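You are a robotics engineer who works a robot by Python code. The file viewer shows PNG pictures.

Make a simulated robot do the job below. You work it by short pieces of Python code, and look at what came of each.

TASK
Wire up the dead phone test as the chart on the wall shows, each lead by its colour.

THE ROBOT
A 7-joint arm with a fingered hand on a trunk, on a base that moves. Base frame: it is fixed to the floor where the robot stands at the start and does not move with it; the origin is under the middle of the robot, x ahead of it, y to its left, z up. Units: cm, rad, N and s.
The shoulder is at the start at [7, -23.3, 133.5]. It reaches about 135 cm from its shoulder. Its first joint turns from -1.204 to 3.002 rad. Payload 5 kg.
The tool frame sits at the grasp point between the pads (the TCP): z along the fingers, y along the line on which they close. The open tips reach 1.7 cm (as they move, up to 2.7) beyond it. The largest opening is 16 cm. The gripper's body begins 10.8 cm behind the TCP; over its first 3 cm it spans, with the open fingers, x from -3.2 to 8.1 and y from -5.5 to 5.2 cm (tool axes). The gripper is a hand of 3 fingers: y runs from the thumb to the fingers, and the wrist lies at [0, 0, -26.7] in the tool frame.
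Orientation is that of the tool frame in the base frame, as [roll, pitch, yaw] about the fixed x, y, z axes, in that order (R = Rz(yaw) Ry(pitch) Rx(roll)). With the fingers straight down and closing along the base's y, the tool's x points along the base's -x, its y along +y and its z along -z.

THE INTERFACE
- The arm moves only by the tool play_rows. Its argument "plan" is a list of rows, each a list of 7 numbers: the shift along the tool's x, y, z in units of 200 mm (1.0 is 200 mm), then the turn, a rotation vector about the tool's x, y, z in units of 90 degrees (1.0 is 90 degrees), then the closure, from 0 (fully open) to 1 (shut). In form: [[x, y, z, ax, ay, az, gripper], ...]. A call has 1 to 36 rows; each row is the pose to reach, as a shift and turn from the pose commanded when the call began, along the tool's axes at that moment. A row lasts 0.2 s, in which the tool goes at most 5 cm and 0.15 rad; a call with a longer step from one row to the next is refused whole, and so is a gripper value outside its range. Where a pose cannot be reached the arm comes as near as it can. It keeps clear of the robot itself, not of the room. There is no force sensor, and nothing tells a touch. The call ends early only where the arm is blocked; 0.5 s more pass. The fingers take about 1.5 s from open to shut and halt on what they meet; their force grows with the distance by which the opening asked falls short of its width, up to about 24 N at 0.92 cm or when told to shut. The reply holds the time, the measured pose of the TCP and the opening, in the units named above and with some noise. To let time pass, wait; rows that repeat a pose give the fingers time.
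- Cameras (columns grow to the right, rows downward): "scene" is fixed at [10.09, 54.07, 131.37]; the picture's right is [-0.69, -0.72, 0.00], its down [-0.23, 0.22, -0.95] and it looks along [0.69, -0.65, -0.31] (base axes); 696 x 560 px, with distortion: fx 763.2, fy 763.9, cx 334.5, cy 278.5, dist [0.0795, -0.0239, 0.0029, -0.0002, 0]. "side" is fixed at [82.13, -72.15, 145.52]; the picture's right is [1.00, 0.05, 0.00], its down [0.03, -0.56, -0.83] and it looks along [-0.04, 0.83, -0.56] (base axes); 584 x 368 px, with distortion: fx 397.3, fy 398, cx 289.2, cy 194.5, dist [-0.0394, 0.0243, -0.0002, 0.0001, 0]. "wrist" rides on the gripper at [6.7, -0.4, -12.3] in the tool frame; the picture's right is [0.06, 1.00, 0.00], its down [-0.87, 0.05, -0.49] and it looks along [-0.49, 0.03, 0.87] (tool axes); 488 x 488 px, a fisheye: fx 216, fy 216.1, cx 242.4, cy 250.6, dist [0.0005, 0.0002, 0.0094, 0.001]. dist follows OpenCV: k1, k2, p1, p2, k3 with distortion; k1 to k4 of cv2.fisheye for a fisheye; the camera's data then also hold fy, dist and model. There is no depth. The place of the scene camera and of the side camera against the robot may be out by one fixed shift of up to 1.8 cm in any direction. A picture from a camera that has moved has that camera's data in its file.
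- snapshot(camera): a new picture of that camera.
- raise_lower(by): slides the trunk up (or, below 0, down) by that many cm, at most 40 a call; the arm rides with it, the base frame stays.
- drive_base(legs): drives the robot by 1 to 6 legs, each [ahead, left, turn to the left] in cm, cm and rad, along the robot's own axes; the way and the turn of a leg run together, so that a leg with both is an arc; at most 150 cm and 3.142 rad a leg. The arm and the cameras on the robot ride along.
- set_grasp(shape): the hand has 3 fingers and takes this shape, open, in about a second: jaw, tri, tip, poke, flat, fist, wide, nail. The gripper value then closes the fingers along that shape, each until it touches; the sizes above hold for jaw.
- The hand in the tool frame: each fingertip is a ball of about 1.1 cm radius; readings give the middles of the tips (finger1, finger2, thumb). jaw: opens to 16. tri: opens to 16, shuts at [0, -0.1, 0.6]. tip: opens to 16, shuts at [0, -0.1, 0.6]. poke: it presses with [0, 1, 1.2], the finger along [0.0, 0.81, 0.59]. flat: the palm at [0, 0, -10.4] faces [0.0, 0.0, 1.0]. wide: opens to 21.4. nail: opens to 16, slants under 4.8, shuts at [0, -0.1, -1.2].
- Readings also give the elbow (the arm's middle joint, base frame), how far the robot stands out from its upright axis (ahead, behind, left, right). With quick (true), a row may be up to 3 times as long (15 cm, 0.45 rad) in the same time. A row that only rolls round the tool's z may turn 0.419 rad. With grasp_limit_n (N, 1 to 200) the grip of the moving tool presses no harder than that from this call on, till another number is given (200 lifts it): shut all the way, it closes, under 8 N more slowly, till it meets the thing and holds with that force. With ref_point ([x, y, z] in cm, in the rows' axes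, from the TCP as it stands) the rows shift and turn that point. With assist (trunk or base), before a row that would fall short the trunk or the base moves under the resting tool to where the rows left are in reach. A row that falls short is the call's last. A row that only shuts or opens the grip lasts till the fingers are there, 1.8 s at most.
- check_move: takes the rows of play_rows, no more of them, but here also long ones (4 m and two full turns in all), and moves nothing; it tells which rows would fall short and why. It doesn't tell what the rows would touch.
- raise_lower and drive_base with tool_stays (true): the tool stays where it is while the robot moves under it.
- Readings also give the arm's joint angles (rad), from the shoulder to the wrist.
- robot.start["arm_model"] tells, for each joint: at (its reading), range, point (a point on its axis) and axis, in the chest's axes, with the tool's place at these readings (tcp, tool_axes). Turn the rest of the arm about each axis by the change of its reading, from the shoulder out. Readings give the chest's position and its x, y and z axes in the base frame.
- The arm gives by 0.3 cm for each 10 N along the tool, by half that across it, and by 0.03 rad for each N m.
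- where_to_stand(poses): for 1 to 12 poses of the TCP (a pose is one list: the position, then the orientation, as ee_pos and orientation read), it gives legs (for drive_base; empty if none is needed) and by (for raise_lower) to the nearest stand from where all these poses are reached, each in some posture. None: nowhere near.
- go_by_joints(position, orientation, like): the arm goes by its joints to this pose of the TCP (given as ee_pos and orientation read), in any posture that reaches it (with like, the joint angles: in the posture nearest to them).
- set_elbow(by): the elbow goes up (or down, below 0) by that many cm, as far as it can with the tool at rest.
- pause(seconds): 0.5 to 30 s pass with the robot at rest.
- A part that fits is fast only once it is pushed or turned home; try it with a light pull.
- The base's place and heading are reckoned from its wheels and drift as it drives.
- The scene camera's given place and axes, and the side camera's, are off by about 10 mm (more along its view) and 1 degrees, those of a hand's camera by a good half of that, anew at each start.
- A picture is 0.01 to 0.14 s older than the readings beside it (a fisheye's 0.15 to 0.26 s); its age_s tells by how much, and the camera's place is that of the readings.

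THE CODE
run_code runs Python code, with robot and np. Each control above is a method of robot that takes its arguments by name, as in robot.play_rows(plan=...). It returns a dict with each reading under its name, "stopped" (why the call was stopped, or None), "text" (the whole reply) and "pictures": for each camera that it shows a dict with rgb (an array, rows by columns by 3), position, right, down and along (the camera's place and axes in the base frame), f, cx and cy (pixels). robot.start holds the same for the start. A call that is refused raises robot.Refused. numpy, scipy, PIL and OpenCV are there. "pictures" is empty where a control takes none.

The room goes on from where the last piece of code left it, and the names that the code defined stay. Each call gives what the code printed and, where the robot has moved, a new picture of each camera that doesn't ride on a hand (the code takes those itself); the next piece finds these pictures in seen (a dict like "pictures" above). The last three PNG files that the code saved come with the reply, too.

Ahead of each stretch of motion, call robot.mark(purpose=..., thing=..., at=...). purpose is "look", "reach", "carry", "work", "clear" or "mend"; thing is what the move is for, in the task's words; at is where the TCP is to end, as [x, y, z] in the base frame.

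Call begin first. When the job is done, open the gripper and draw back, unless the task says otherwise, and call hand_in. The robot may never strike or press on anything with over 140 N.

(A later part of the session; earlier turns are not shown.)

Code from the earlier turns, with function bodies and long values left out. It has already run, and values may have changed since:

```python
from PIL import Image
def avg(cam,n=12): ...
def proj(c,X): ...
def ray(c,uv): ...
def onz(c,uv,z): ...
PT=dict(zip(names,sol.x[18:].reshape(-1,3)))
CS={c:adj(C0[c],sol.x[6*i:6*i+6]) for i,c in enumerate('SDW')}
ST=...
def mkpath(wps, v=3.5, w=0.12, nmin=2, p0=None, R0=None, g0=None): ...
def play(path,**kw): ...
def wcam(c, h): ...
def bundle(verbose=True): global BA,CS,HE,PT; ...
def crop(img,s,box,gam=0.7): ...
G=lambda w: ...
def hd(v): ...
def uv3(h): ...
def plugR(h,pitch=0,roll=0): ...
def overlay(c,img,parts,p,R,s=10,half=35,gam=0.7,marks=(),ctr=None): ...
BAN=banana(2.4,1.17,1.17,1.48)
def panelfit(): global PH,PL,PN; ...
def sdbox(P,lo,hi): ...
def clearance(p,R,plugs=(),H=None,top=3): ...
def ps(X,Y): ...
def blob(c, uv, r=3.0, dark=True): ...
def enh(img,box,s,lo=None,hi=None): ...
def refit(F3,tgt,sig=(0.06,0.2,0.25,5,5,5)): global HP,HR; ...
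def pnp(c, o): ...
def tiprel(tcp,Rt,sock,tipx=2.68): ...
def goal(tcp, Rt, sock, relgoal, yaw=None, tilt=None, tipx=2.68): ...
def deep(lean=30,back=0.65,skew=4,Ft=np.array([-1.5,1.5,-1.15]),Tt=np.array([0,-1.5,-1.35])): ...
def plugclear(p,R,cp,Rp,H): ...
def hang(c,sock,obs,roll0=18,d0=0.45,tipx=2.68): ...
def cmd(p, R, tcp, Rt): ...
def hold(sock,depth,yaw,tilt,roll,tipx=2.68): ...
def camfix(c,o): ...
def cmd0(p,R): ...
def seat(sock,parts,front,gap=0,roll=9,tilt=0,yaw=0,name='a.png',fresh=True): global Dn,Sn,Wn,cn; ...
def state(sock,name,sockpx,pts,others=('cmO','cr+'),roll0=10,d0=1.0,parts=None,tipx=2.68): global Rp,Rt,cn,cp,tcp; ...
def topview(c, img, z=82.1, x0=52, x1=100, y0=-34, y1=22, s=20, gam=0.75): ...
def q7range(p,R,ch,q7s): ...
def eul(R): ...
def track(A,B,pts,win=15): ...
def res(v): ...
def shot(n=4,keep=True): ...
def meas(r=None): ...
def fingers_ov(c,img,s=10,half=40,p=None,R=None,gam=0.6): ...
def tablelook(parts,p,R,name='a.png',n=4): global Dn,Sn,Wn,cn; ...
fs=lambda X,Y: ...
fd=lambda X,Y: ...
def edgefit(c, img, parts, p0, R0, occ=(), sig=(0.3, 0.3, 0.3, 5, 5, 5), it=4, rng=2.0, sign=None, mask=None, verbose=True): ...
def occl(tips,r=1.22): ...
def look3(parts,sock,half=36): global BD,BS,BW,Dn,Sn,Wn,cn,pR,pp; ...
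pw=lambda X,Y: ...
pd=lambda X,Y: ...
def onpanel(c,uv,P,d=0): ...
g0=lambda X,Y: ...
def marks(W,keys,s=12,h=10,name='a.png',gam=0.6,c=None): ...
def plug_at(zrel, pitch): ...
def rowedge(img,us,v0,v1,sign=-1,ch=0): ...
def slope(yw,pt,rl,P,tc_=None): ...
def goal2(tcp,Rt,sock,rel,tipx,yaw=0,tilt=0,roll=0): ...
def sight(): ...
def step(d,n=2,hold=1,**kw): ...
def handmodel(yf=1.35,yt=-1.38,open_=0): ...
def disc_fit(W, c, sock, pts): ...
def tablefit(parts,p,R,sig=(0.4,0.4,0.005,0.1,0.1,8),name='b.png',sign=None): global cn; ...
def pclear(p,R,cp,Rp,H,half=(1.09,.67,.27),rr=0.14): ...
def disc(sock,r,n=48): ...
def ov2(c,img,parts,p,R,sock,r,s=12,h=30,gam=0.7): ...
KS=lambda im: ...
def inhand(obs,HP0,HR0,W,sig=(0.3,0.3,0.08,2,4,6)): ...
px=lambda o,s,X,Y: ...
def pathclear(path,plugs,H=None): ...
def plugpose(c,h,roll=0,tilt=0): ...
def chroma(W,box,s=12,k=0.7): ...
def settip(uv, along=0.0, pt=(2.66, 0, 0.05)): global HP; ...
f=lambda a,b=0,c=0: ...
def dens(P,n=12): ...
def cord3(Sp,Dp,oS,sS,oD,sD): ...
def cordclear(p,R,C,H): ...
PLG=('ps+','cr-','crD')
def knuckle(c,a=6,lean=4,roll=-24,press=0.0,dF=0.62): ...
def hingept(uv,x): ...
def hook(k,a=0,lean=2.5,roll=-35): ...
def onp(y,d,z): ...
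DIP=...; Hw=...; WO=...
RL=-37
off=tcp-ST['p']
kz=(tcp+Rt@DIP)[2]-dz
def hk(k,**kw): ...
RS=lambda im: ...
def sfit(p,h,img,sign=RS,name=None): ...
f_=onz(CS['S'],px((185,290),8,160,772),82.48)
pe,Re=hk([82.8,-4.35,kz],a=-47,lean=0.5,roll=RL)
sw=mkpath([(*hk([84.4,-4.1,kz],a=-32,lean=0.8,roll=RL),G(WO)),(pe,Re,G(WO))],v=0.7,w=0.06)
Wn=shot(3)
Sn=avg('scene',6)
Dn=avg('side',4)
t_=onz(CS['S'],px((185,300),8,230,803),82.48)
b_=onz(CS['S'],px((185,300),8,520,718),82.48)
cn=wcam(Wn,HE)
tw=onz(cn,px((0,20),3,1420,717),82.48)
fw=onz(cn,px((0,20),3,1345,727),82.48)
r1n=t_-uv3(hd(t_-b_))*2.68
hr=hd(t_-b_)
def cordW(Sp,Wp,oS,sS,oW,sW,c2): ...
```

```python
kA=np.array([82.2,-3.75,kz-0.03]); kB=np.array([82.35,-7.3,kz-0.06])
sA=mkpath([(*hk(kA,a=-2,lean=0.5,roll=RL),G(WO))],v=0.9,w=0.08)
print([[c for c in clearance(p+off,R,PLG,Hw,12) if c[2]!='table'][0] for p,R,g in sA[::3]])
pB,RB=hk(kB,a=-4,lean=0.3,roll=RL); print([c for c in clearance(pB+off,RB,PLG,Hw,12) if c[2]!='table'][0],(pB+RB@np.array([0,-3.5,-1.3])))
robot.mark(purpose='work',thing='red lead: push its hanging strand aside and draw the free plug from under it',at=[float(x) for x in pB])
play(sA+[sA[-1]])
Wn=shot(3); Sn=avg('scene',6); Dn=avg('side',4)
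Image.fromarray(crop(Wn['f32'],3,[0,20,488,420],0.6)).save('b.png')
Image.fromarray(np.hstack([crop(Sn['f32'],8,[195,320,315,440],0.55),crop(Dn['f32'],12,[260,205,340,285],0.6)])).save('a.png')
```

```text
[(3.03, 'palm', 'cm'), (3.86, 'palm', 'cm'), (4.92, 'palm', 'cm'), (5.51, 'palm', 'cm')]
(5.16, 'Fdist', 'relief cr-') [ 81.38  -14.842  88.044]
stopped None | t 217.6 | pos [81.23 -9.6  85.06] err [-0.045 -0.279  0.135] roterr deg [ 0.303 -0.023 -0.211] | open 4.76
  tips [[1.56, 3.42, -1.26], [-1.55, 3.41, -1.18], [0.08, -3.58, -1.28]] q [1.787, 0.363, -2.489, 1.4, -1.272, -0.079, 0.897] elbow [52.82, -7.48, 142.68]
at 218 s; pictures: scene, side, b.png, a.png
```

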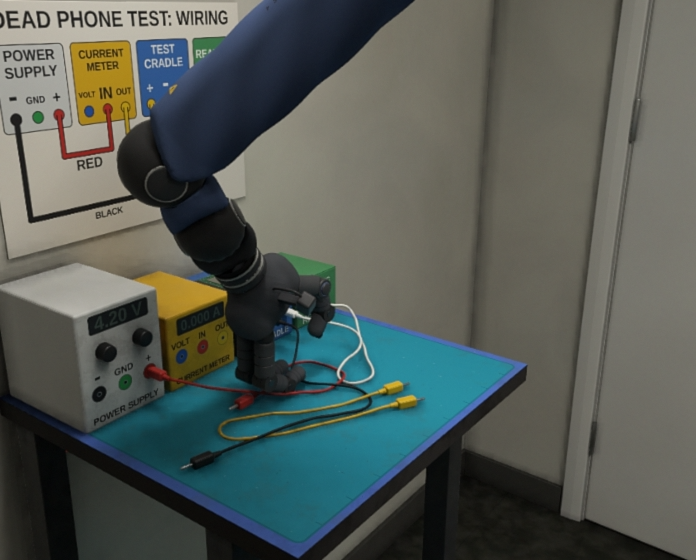

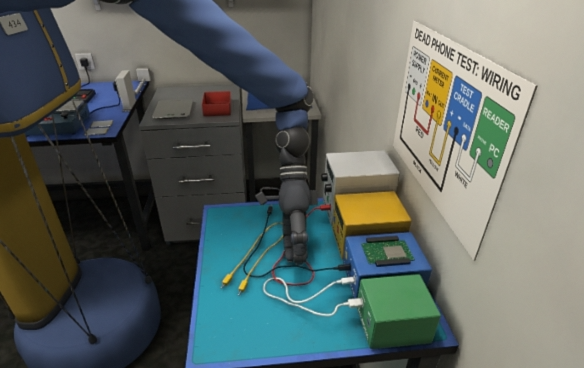

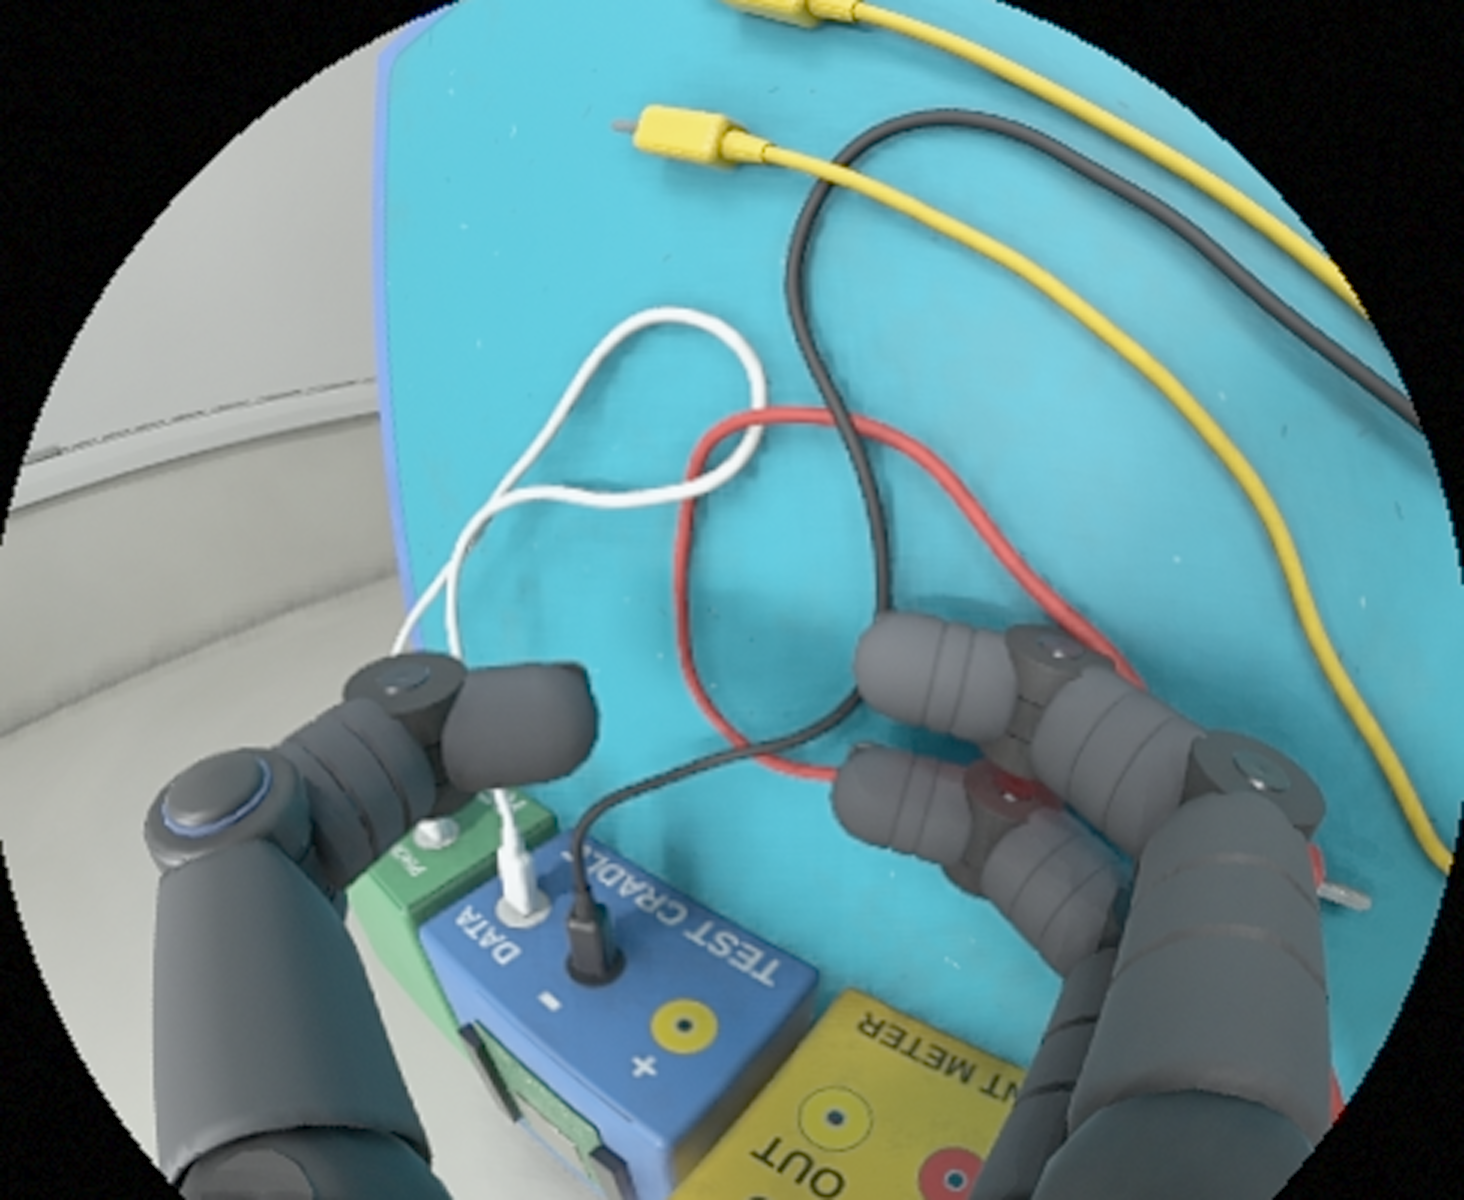

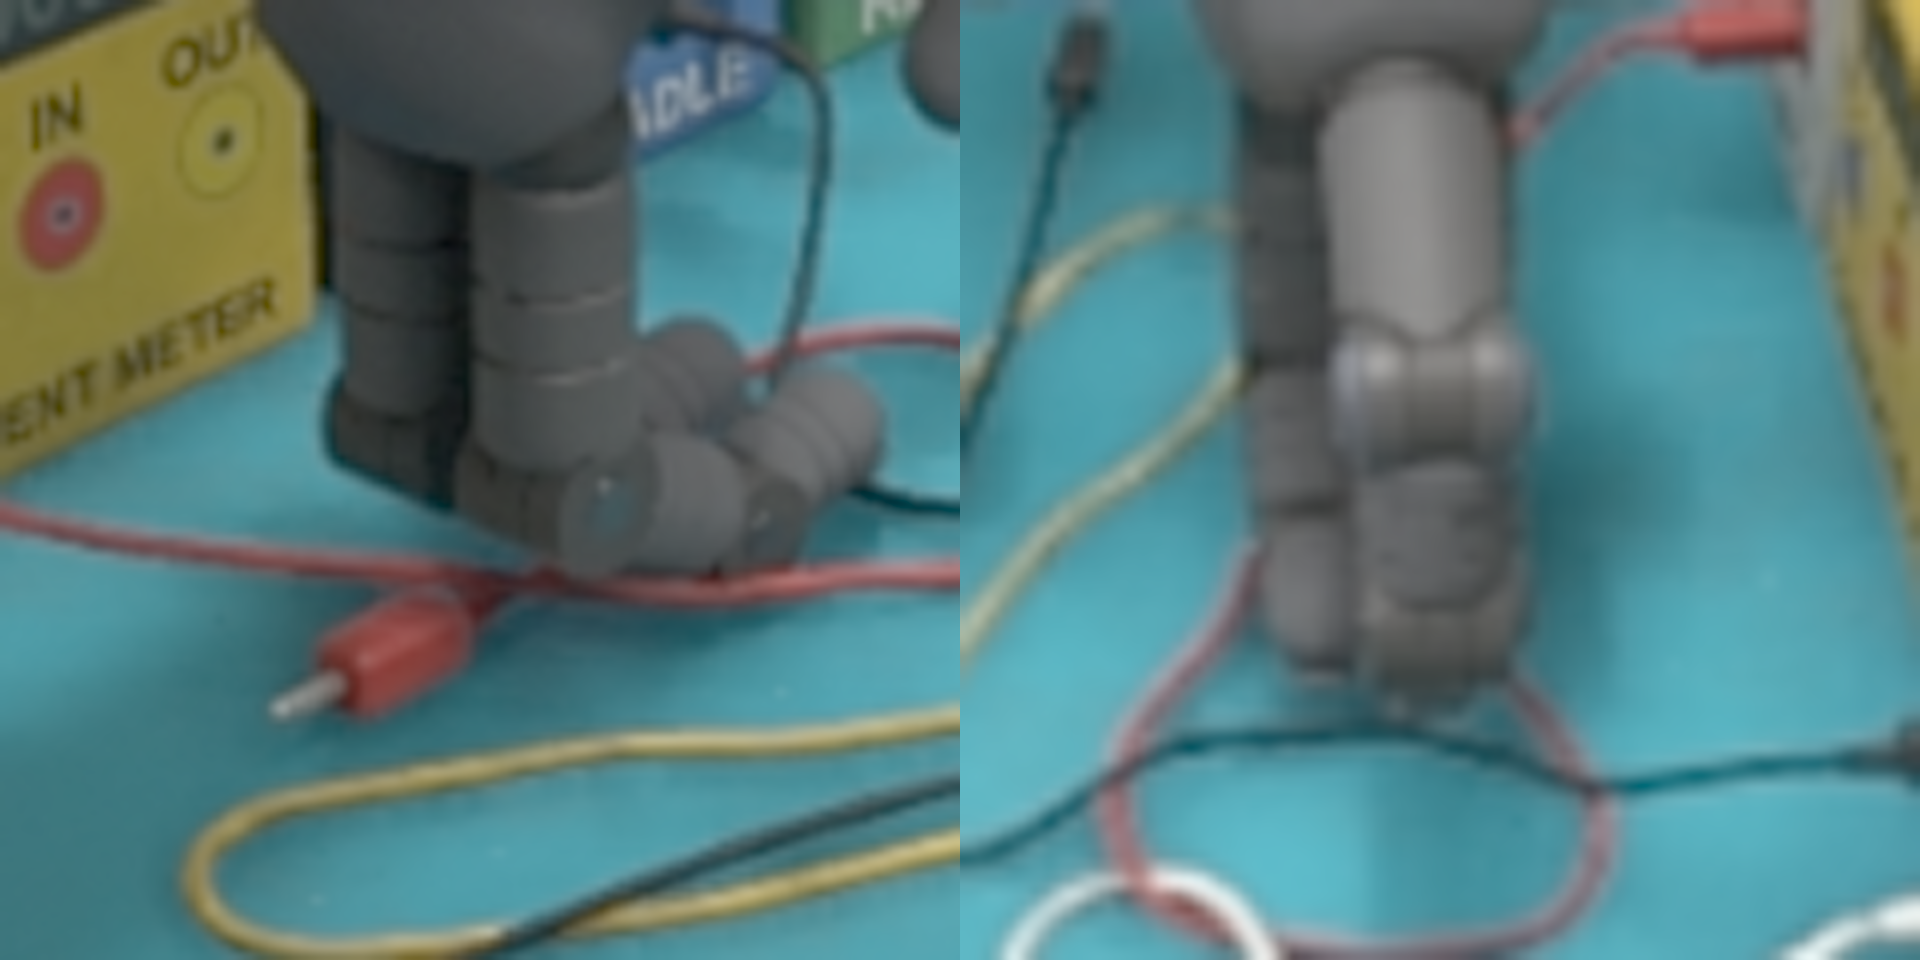

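```python
t_=onz(CS['S'],px((195,320),8,270,715),82.48); b_=onz(CS['S'],px((195,320),8,500,592),82.48); print(t_,b_,hd(t_-b_))
r1n,hr=sfit(t_-uv3(hd(t_-b_))*2.68,hd(t_-b_),Sn['f32'])
Image.fromarray(topview(CS['S'],Sn['f32'])).save('c.png')
cn=wcam(Wn,HE); print(onz(cn,px((0,20),3,1368,903),82.48))
print('F hinge',Wn['tcp']+Wn['Rt']@np.array([-1.5,5.75,-2.05]),'B',Wn['tcp']+Wn['Rt']@np.array([1.5,5.75,-2.05]))
for q in[(600,590),(700,597),(800,583),(900,572)]: print([onz(CS['S'],px((195,320),8,*q),z).round(1) for z in(82.15,82.6,83.2)])
for q in[(1140,690),(1070,620),(1000,540),(930,460)]: print([onz(cn,px((0,20),3,*q),z).round(1) for z in(82.15,82.6,83.2)])
_=cord3([(0,512),(60,530),(150,545)],[(1680,38),(1620,45),(1570,80),(1510,140)],(195,320),8,(260-80,205),12)
```

```text
[80.157  4.422 82.48 ] [80.765 -0.556 82.48 ] 96.96492936487995
plug [80.36  1.93 82.48] heading 95.6 from panel 9.85
[79.962  4.413 82.48 ]
F hinge [82.119 -3.703 83.216] B [79.14  -4.057 83.193]
[array([80.2, -2.1, 82.2]), array([79.5, -1.6, 82.6]), array([78.7, -0.9, 83.2])]
[array([78.9, -3.1, 82.2]), array([78.2, -2.6, 82.6]), array([77.4, -1.9, 83.2])]
[array([78.1, -4.6, 82.2]), array([77.5, -4.1, 82.6]), array([76.6, -3.4, 83.2])]
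[array([77.3, -6. , 82.2]), array([76.6, -5.5, 82.6]), array([75.8, -4.7, 83.2])]
[array([78.6, -2.4, 82.2]), array([78.4, -2.4, 82.6]), array([78.2, -2.5, 83.2])]
[array([77.9, -4.2, 82.2]), array([77.8, -4.2, 82.6]), array([77.6, -4.2, 83.2])]
[array([77.1, -6. , 82.2]), array([76.9, -5.9, 82.6]), array([76.8, -5.8, 83.2])]
[array([76.1, -7.8, 82.2]), array([76. , -7.6, 82.6]), array([75.9, -7.4, 83.2])]
[83.3  7.  85.7] 0.01; [82.8  6.4 85.5] 0.29; [82.4  5.6 85.5] 1.52;
at 218 s; pictures: c.png
```

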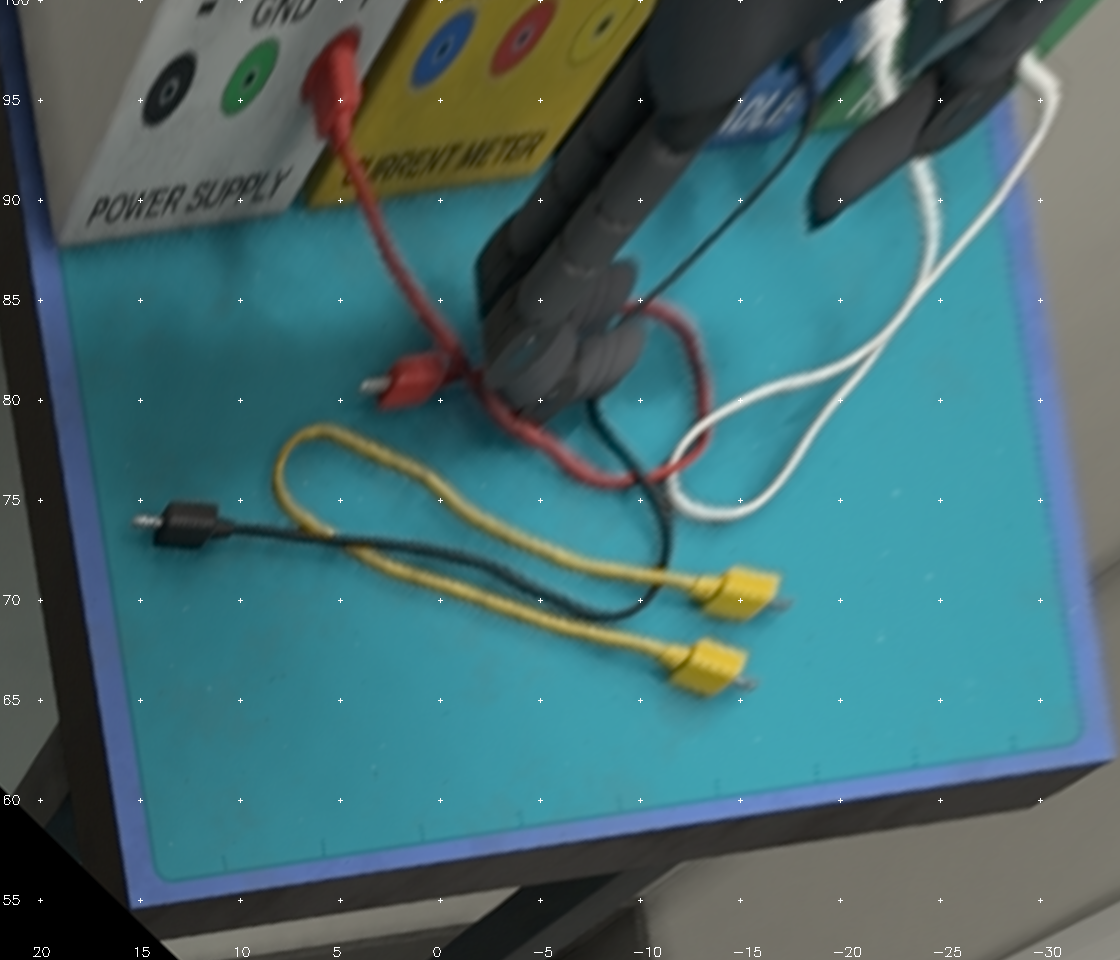

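```python
kB=np.array([83.7,-9.2,kz-0.03]); pB,RB=hk(kB,a=-8,lean=0.5,roll=RL)
sB=mkpath([(pB,RB,G(WO))],v=0.9,w=0.08)
print([[c for c in clearance(p+off,R,PLG+('rdP',),Hw,12) if c[2]!='table'][0] for p,R,g in sB[::2]])
robot.mark(purpose='work',thing='red lead: draw the free plug from under its hanging strand',at=[float(x) for x in pB])
play(sB+[sB[-1]])
Wn=shot(3); Sn=avg('scene',6); Dn=avg('side',4)
Image.fromarray(crop(Wn['f32'],3,[0,20,488,420],0.6)).save('b.png')
Image.fromarray(np.hstack([crop(Sn['f32'],8,[205,310,325,430],0.55),crop(Dn['f32'],12,[260,215,340,295],0.6)])).save('a.png')
Image.fromarray(topview(CS['S'],Sn['f32'])).save('c.png')
```

```text
[(5.3, 'Tdist', 'relief cr-'), (5.21, 'Tdist', 'relief cr-'), (4.5, 'Fdist', 'relief cr-'), (3.64, 'Fdist', 'relief cr-')]
stopped None | t 219.8 | pos [ 82.17 -14.76  85.26] err [-0.016 -0.107  0.335] roterr deg [ 0.073 -0.23   0.115] | open 4.77
  tips [[1.49, 3.34, -1.07], [-1.53, 3.34, -1.17], [0.08, -3.58, -1.28]] q [1.745, 0.426, -2.424, 1.292, -1.332, -0.084, 0.846] elbow [52.21, -11.05, 140.09]
at 220 s; pictures: scene, side, b.png, a.png, c.png
```

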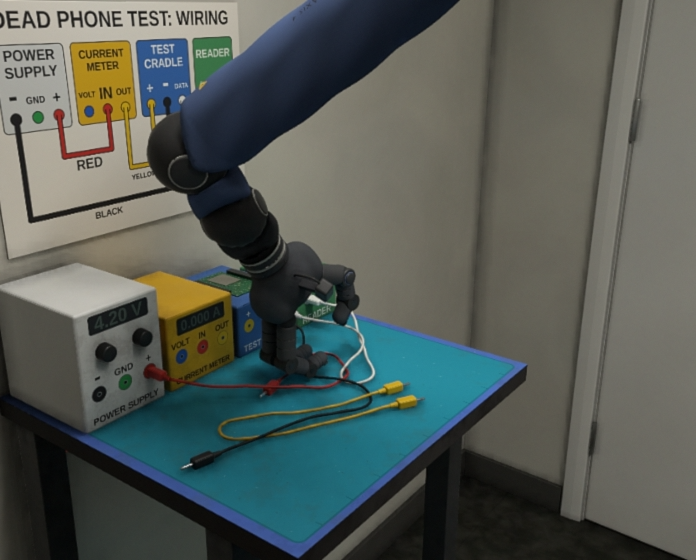

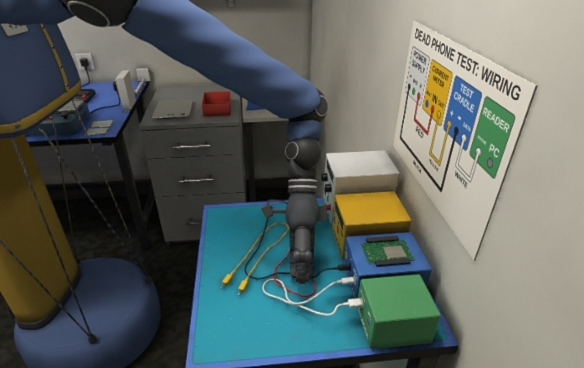

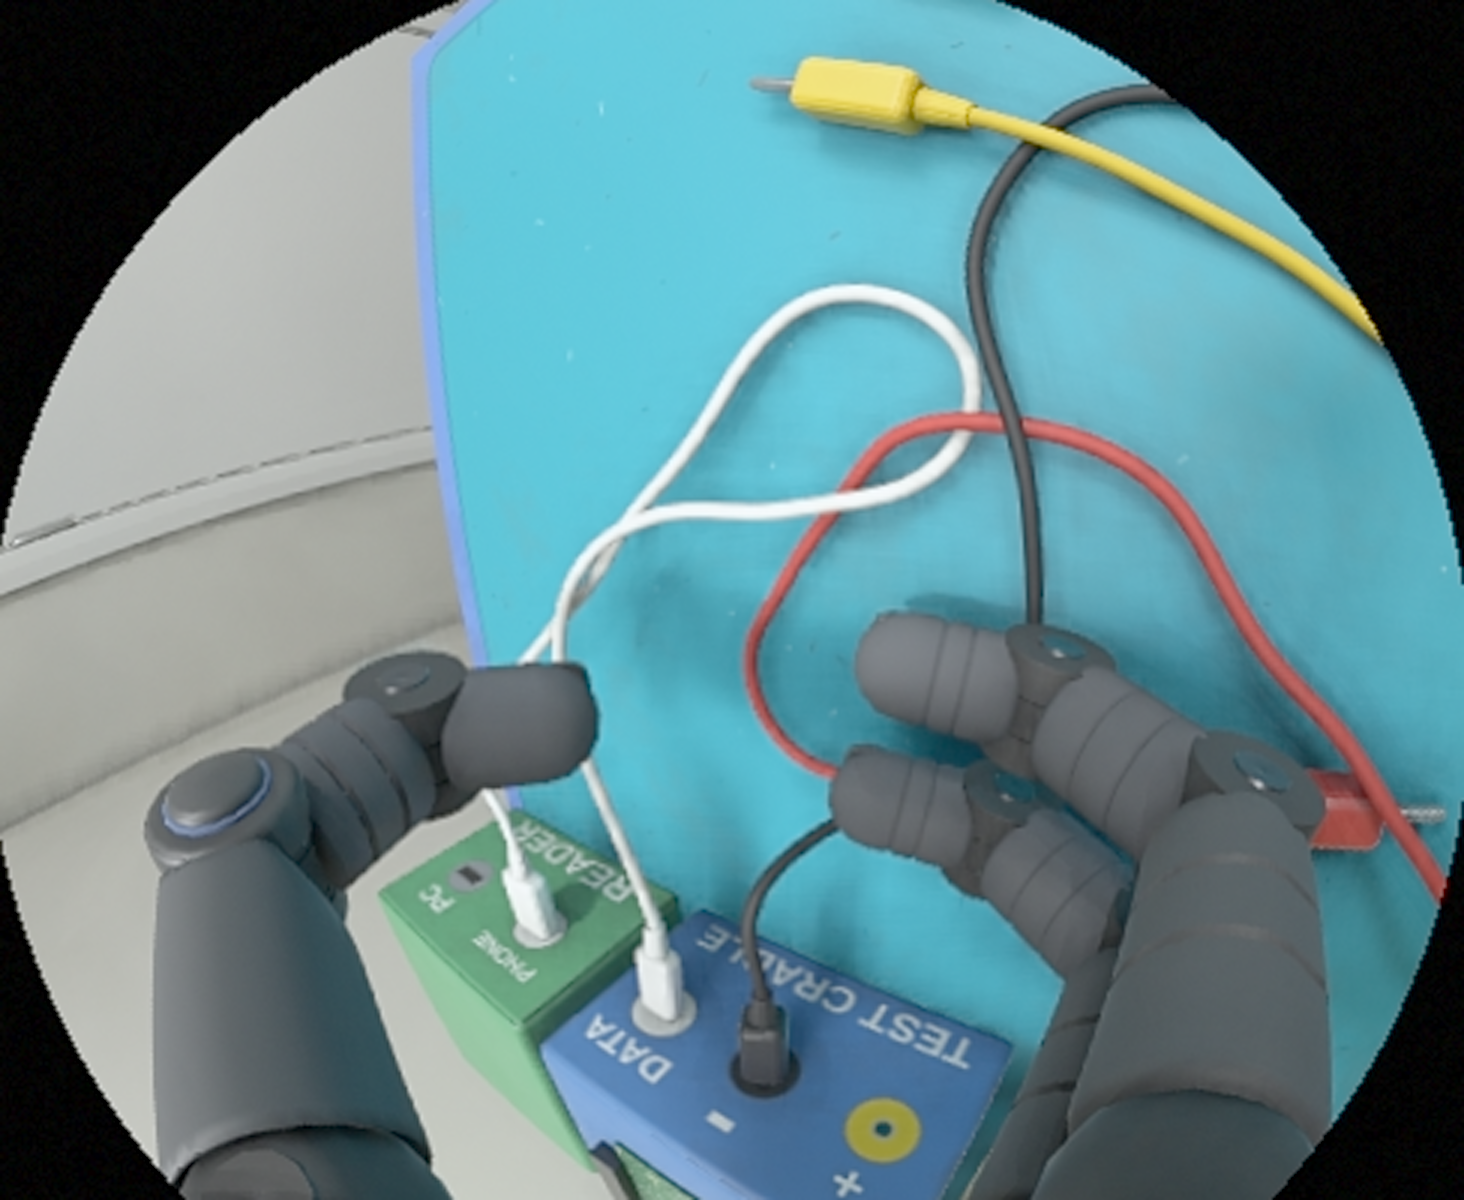

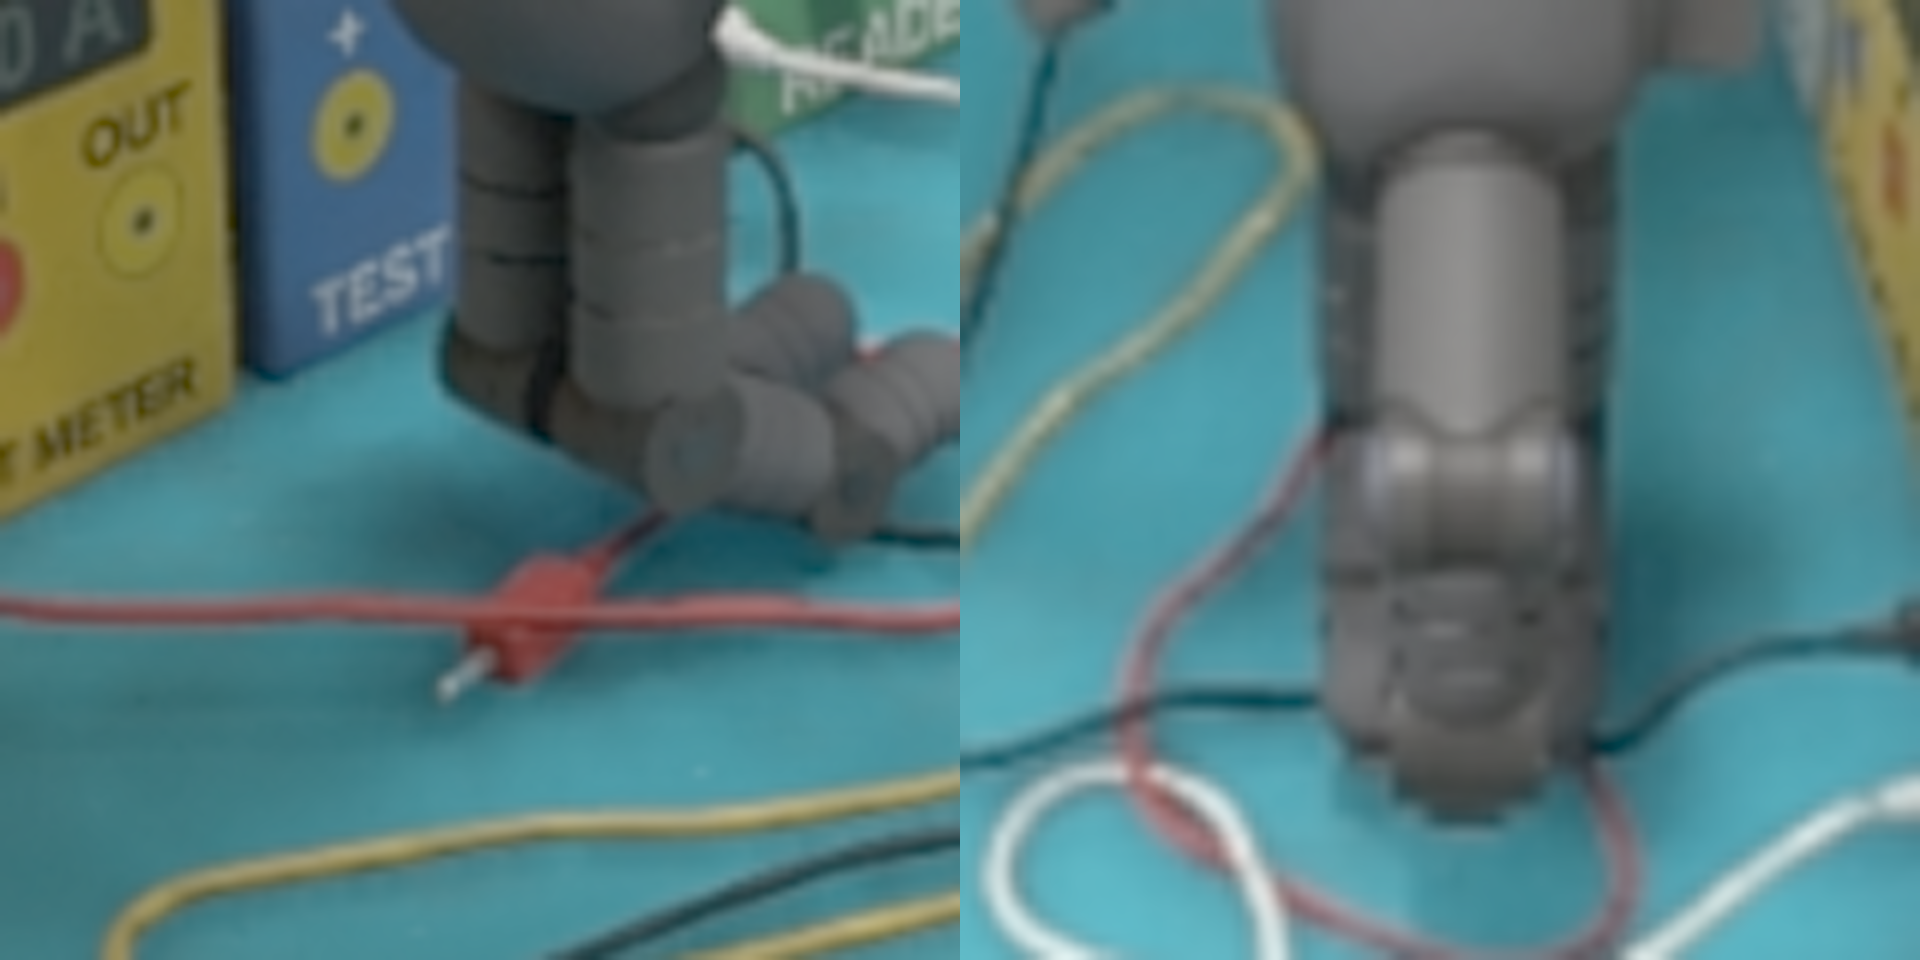

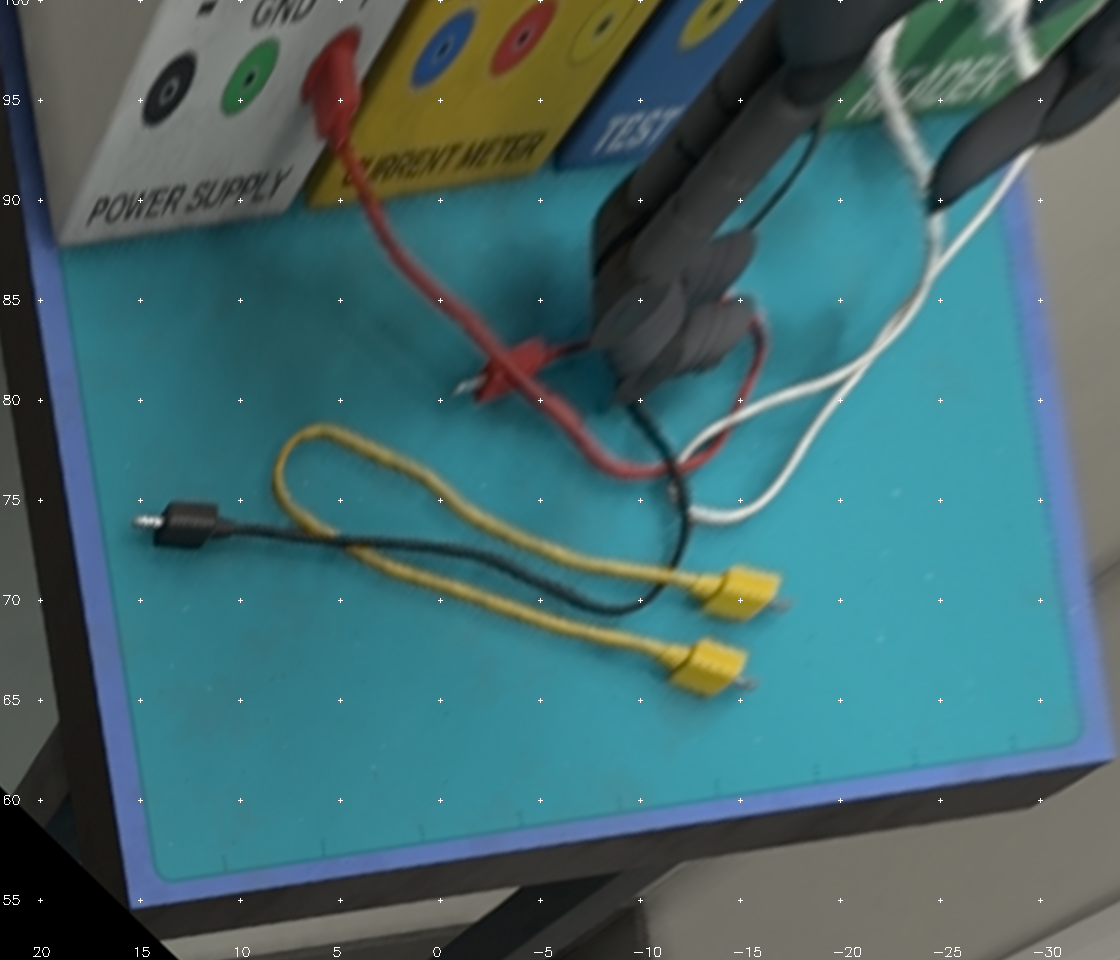

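```python
Sn=avg('scene',6); Dn=avg('side',6); Wn=shot(4)
Image.fromarray(np.hstack([topview(CS['S'],Sn['f32'],z=82.3,x0=60,x1=96,y0=-24,y1=22,s=20),topview(CS['D'],Dn['f32'],z=82.3,x0=60,x1=96,y0=-24,y1=22,s=20)])).save('a.png')
u=proj(CS['S'],np.array([80,0,84.]))[0]; print(u)
Image.fromarray(crop(Sn['f32'],6,(int(u[0])-140,int(u[1])-100,int(u[0])+150,int(u[1])+80))).save('b.png')
Image.fromarray(crop(Wn['f32'],3,(0,0,488,488))).save('c.png')
```

```text
[257.01  386.439]
at 220 s; pictures: a.png, b.png, c.png
```

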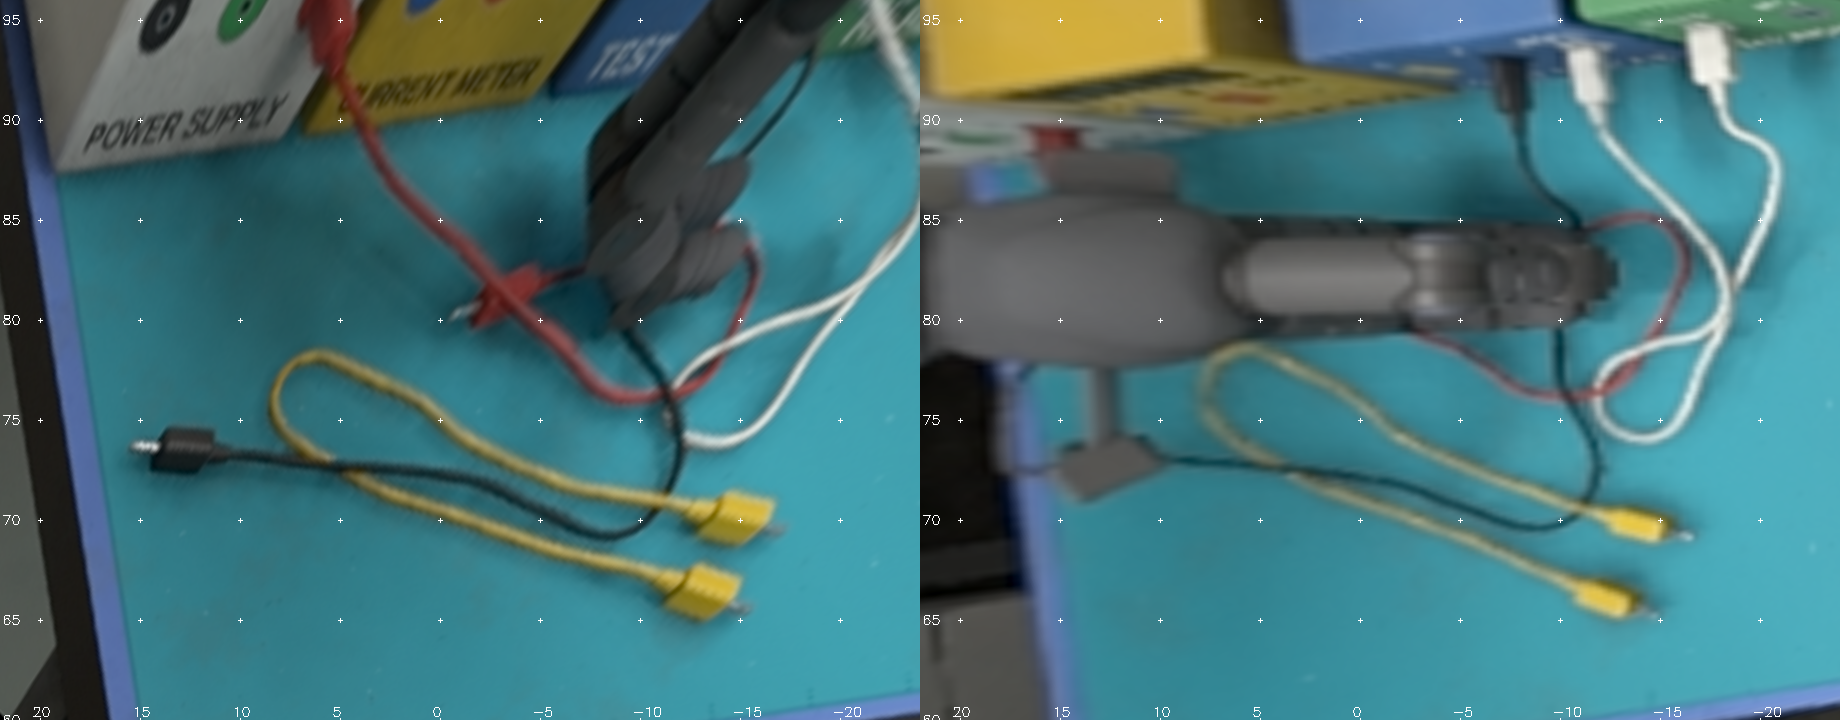

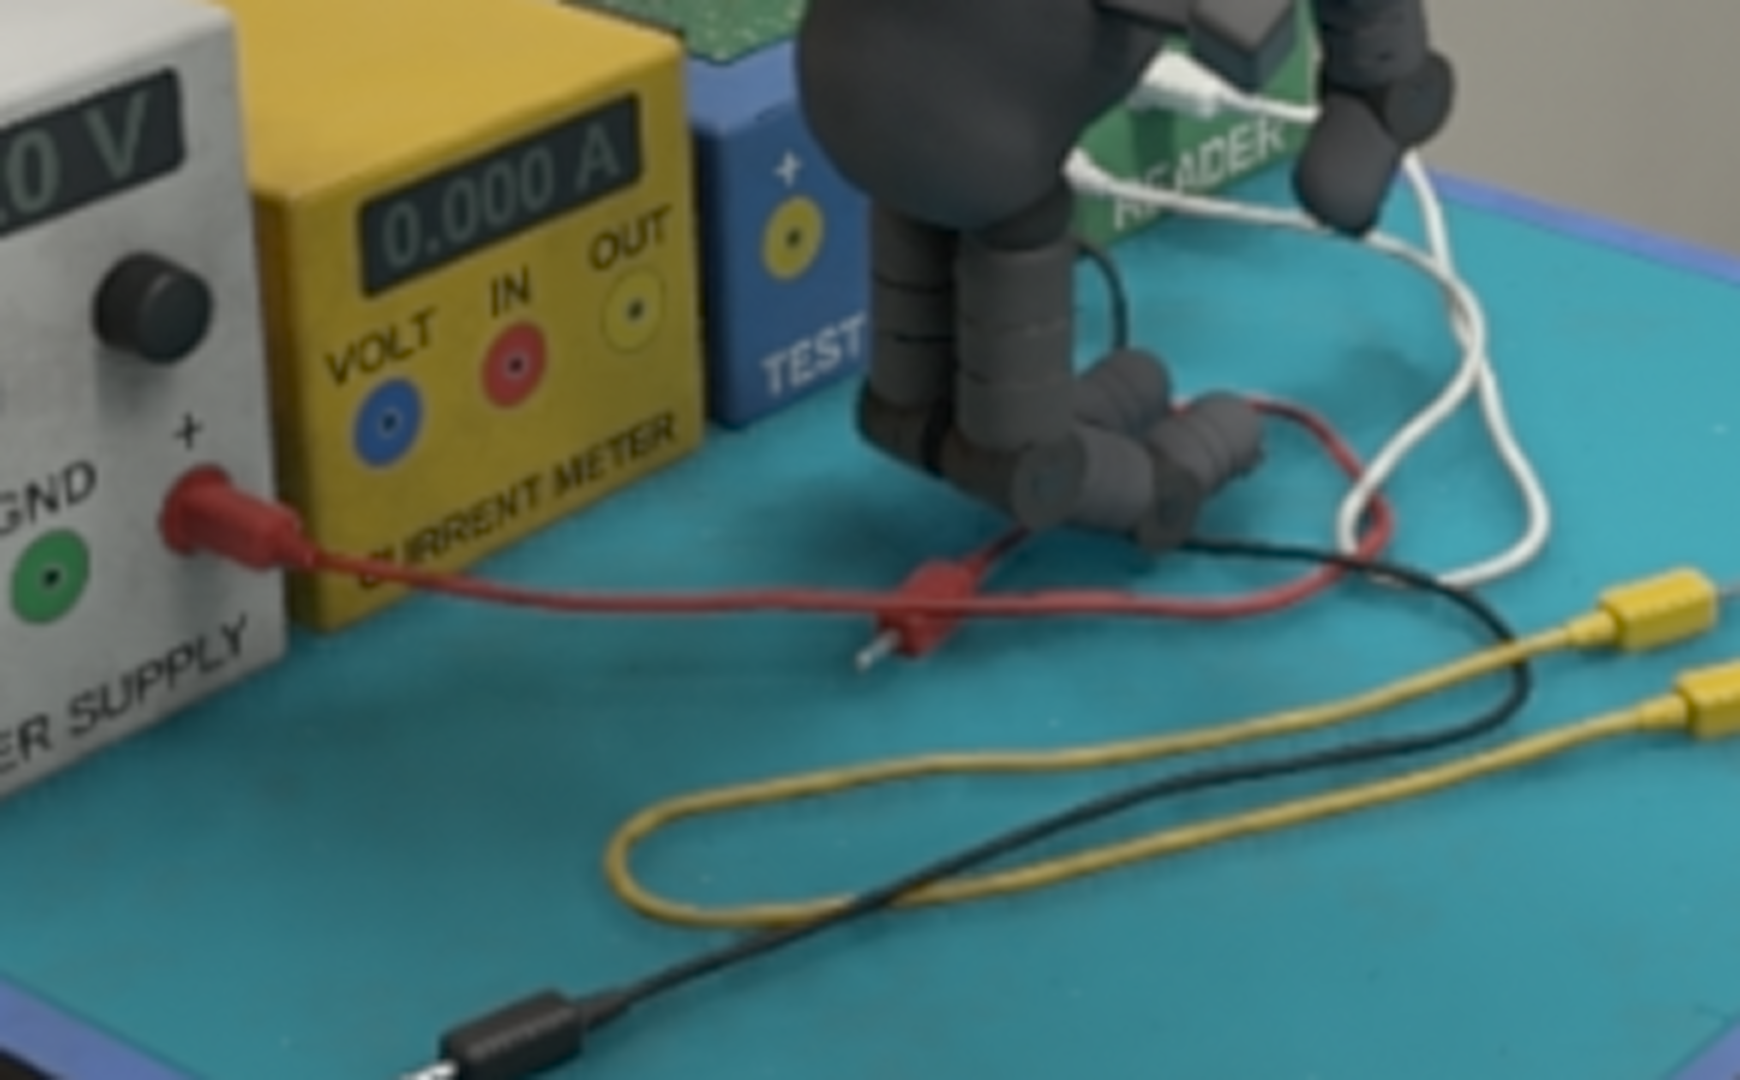

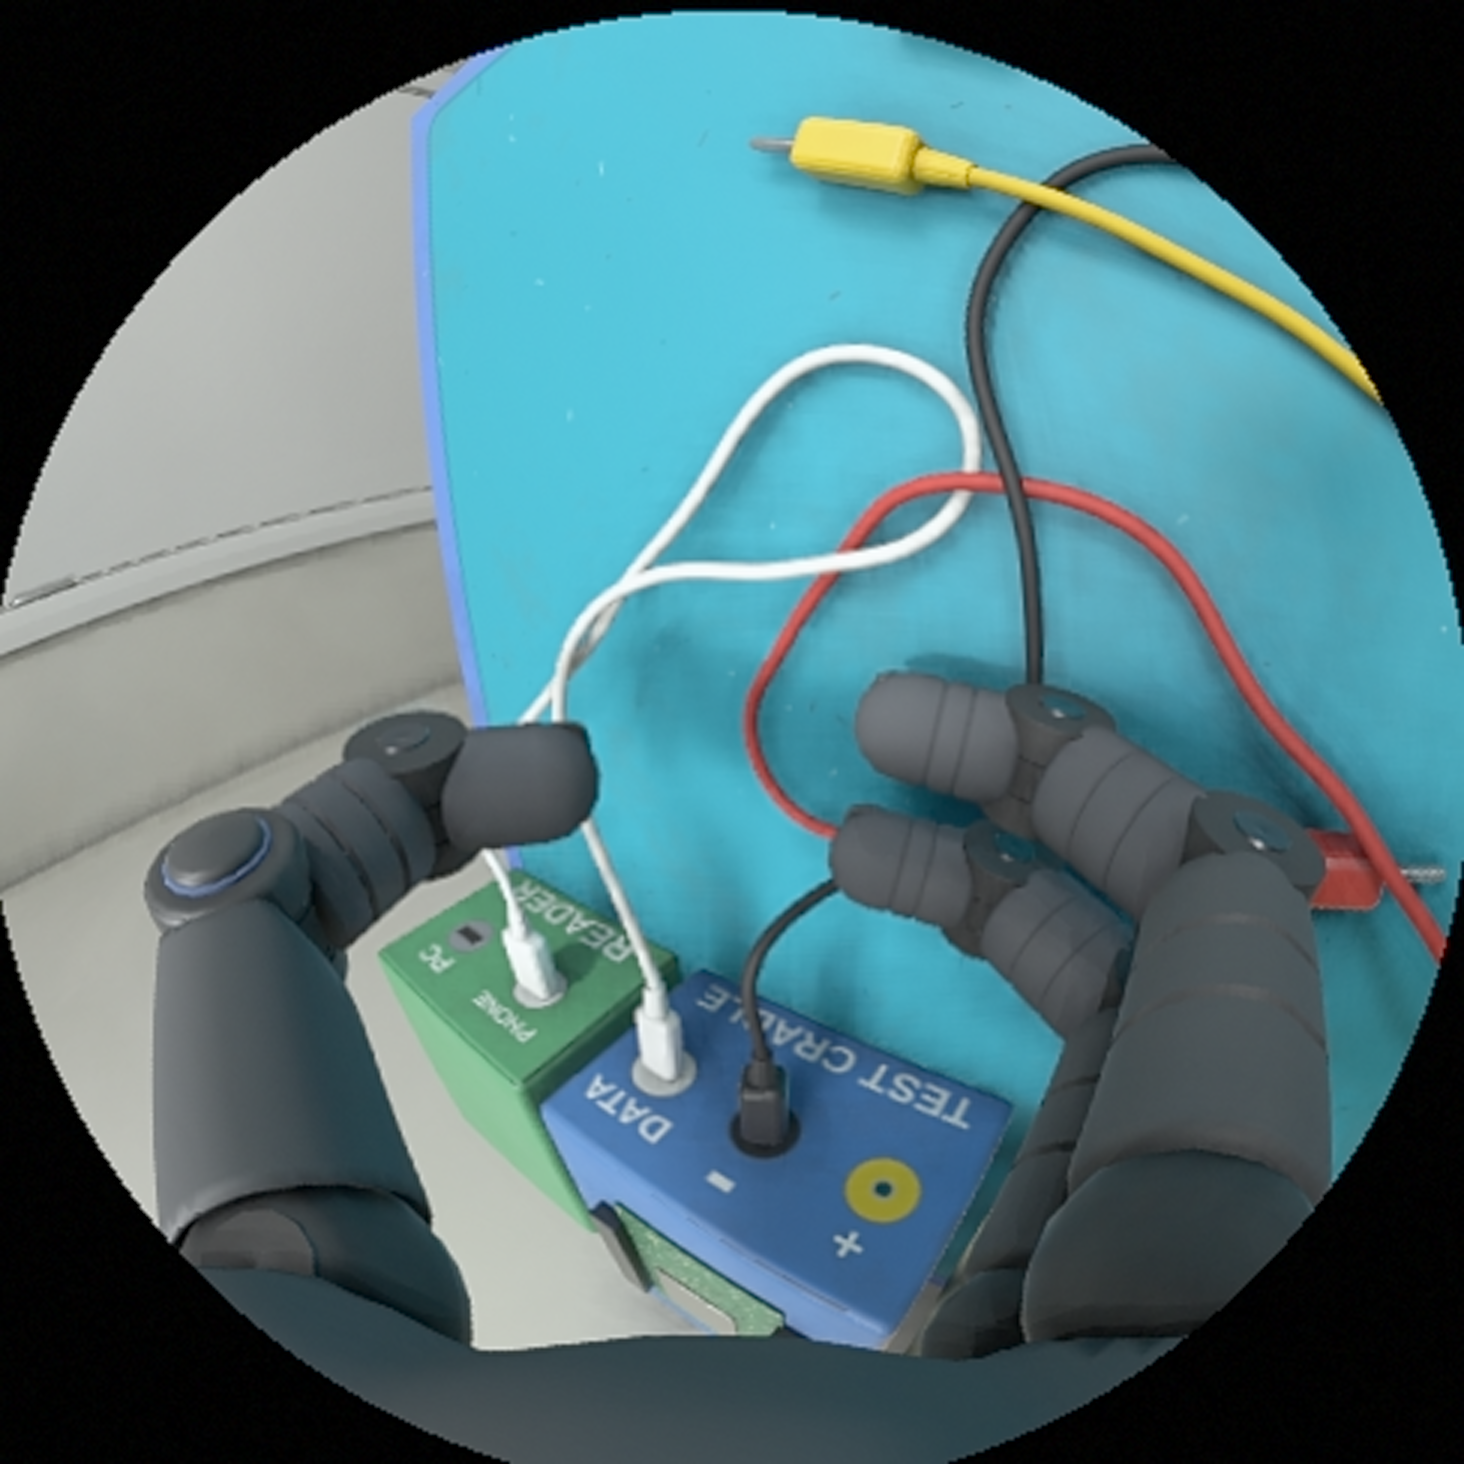

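```python
pr,hr=sfit(np.array([81,-3.3,82.48]),115,Sn['f32'])
Image.fromarray(np.hstack([overlay(CS['S'],Sn['f32'],BAN,pr,plugR(hr),12,30,0.7),overlay(wcam(Wn,HE),Wn['f32'],BAN,pr,plugR(hr),12,30,0.7)])).save('a.png')
print(ST['p']+off+ST['R']@DIP, PLG if 'PLG' in globals() else None)
```

```text
plug [80.9  -2.88 82.48] heading 109.2 from panel 10.04
[83.7   -9.2   83.156] ('ps+', 'cr-', 'crD')
at 220 s; pictures: a.png
```

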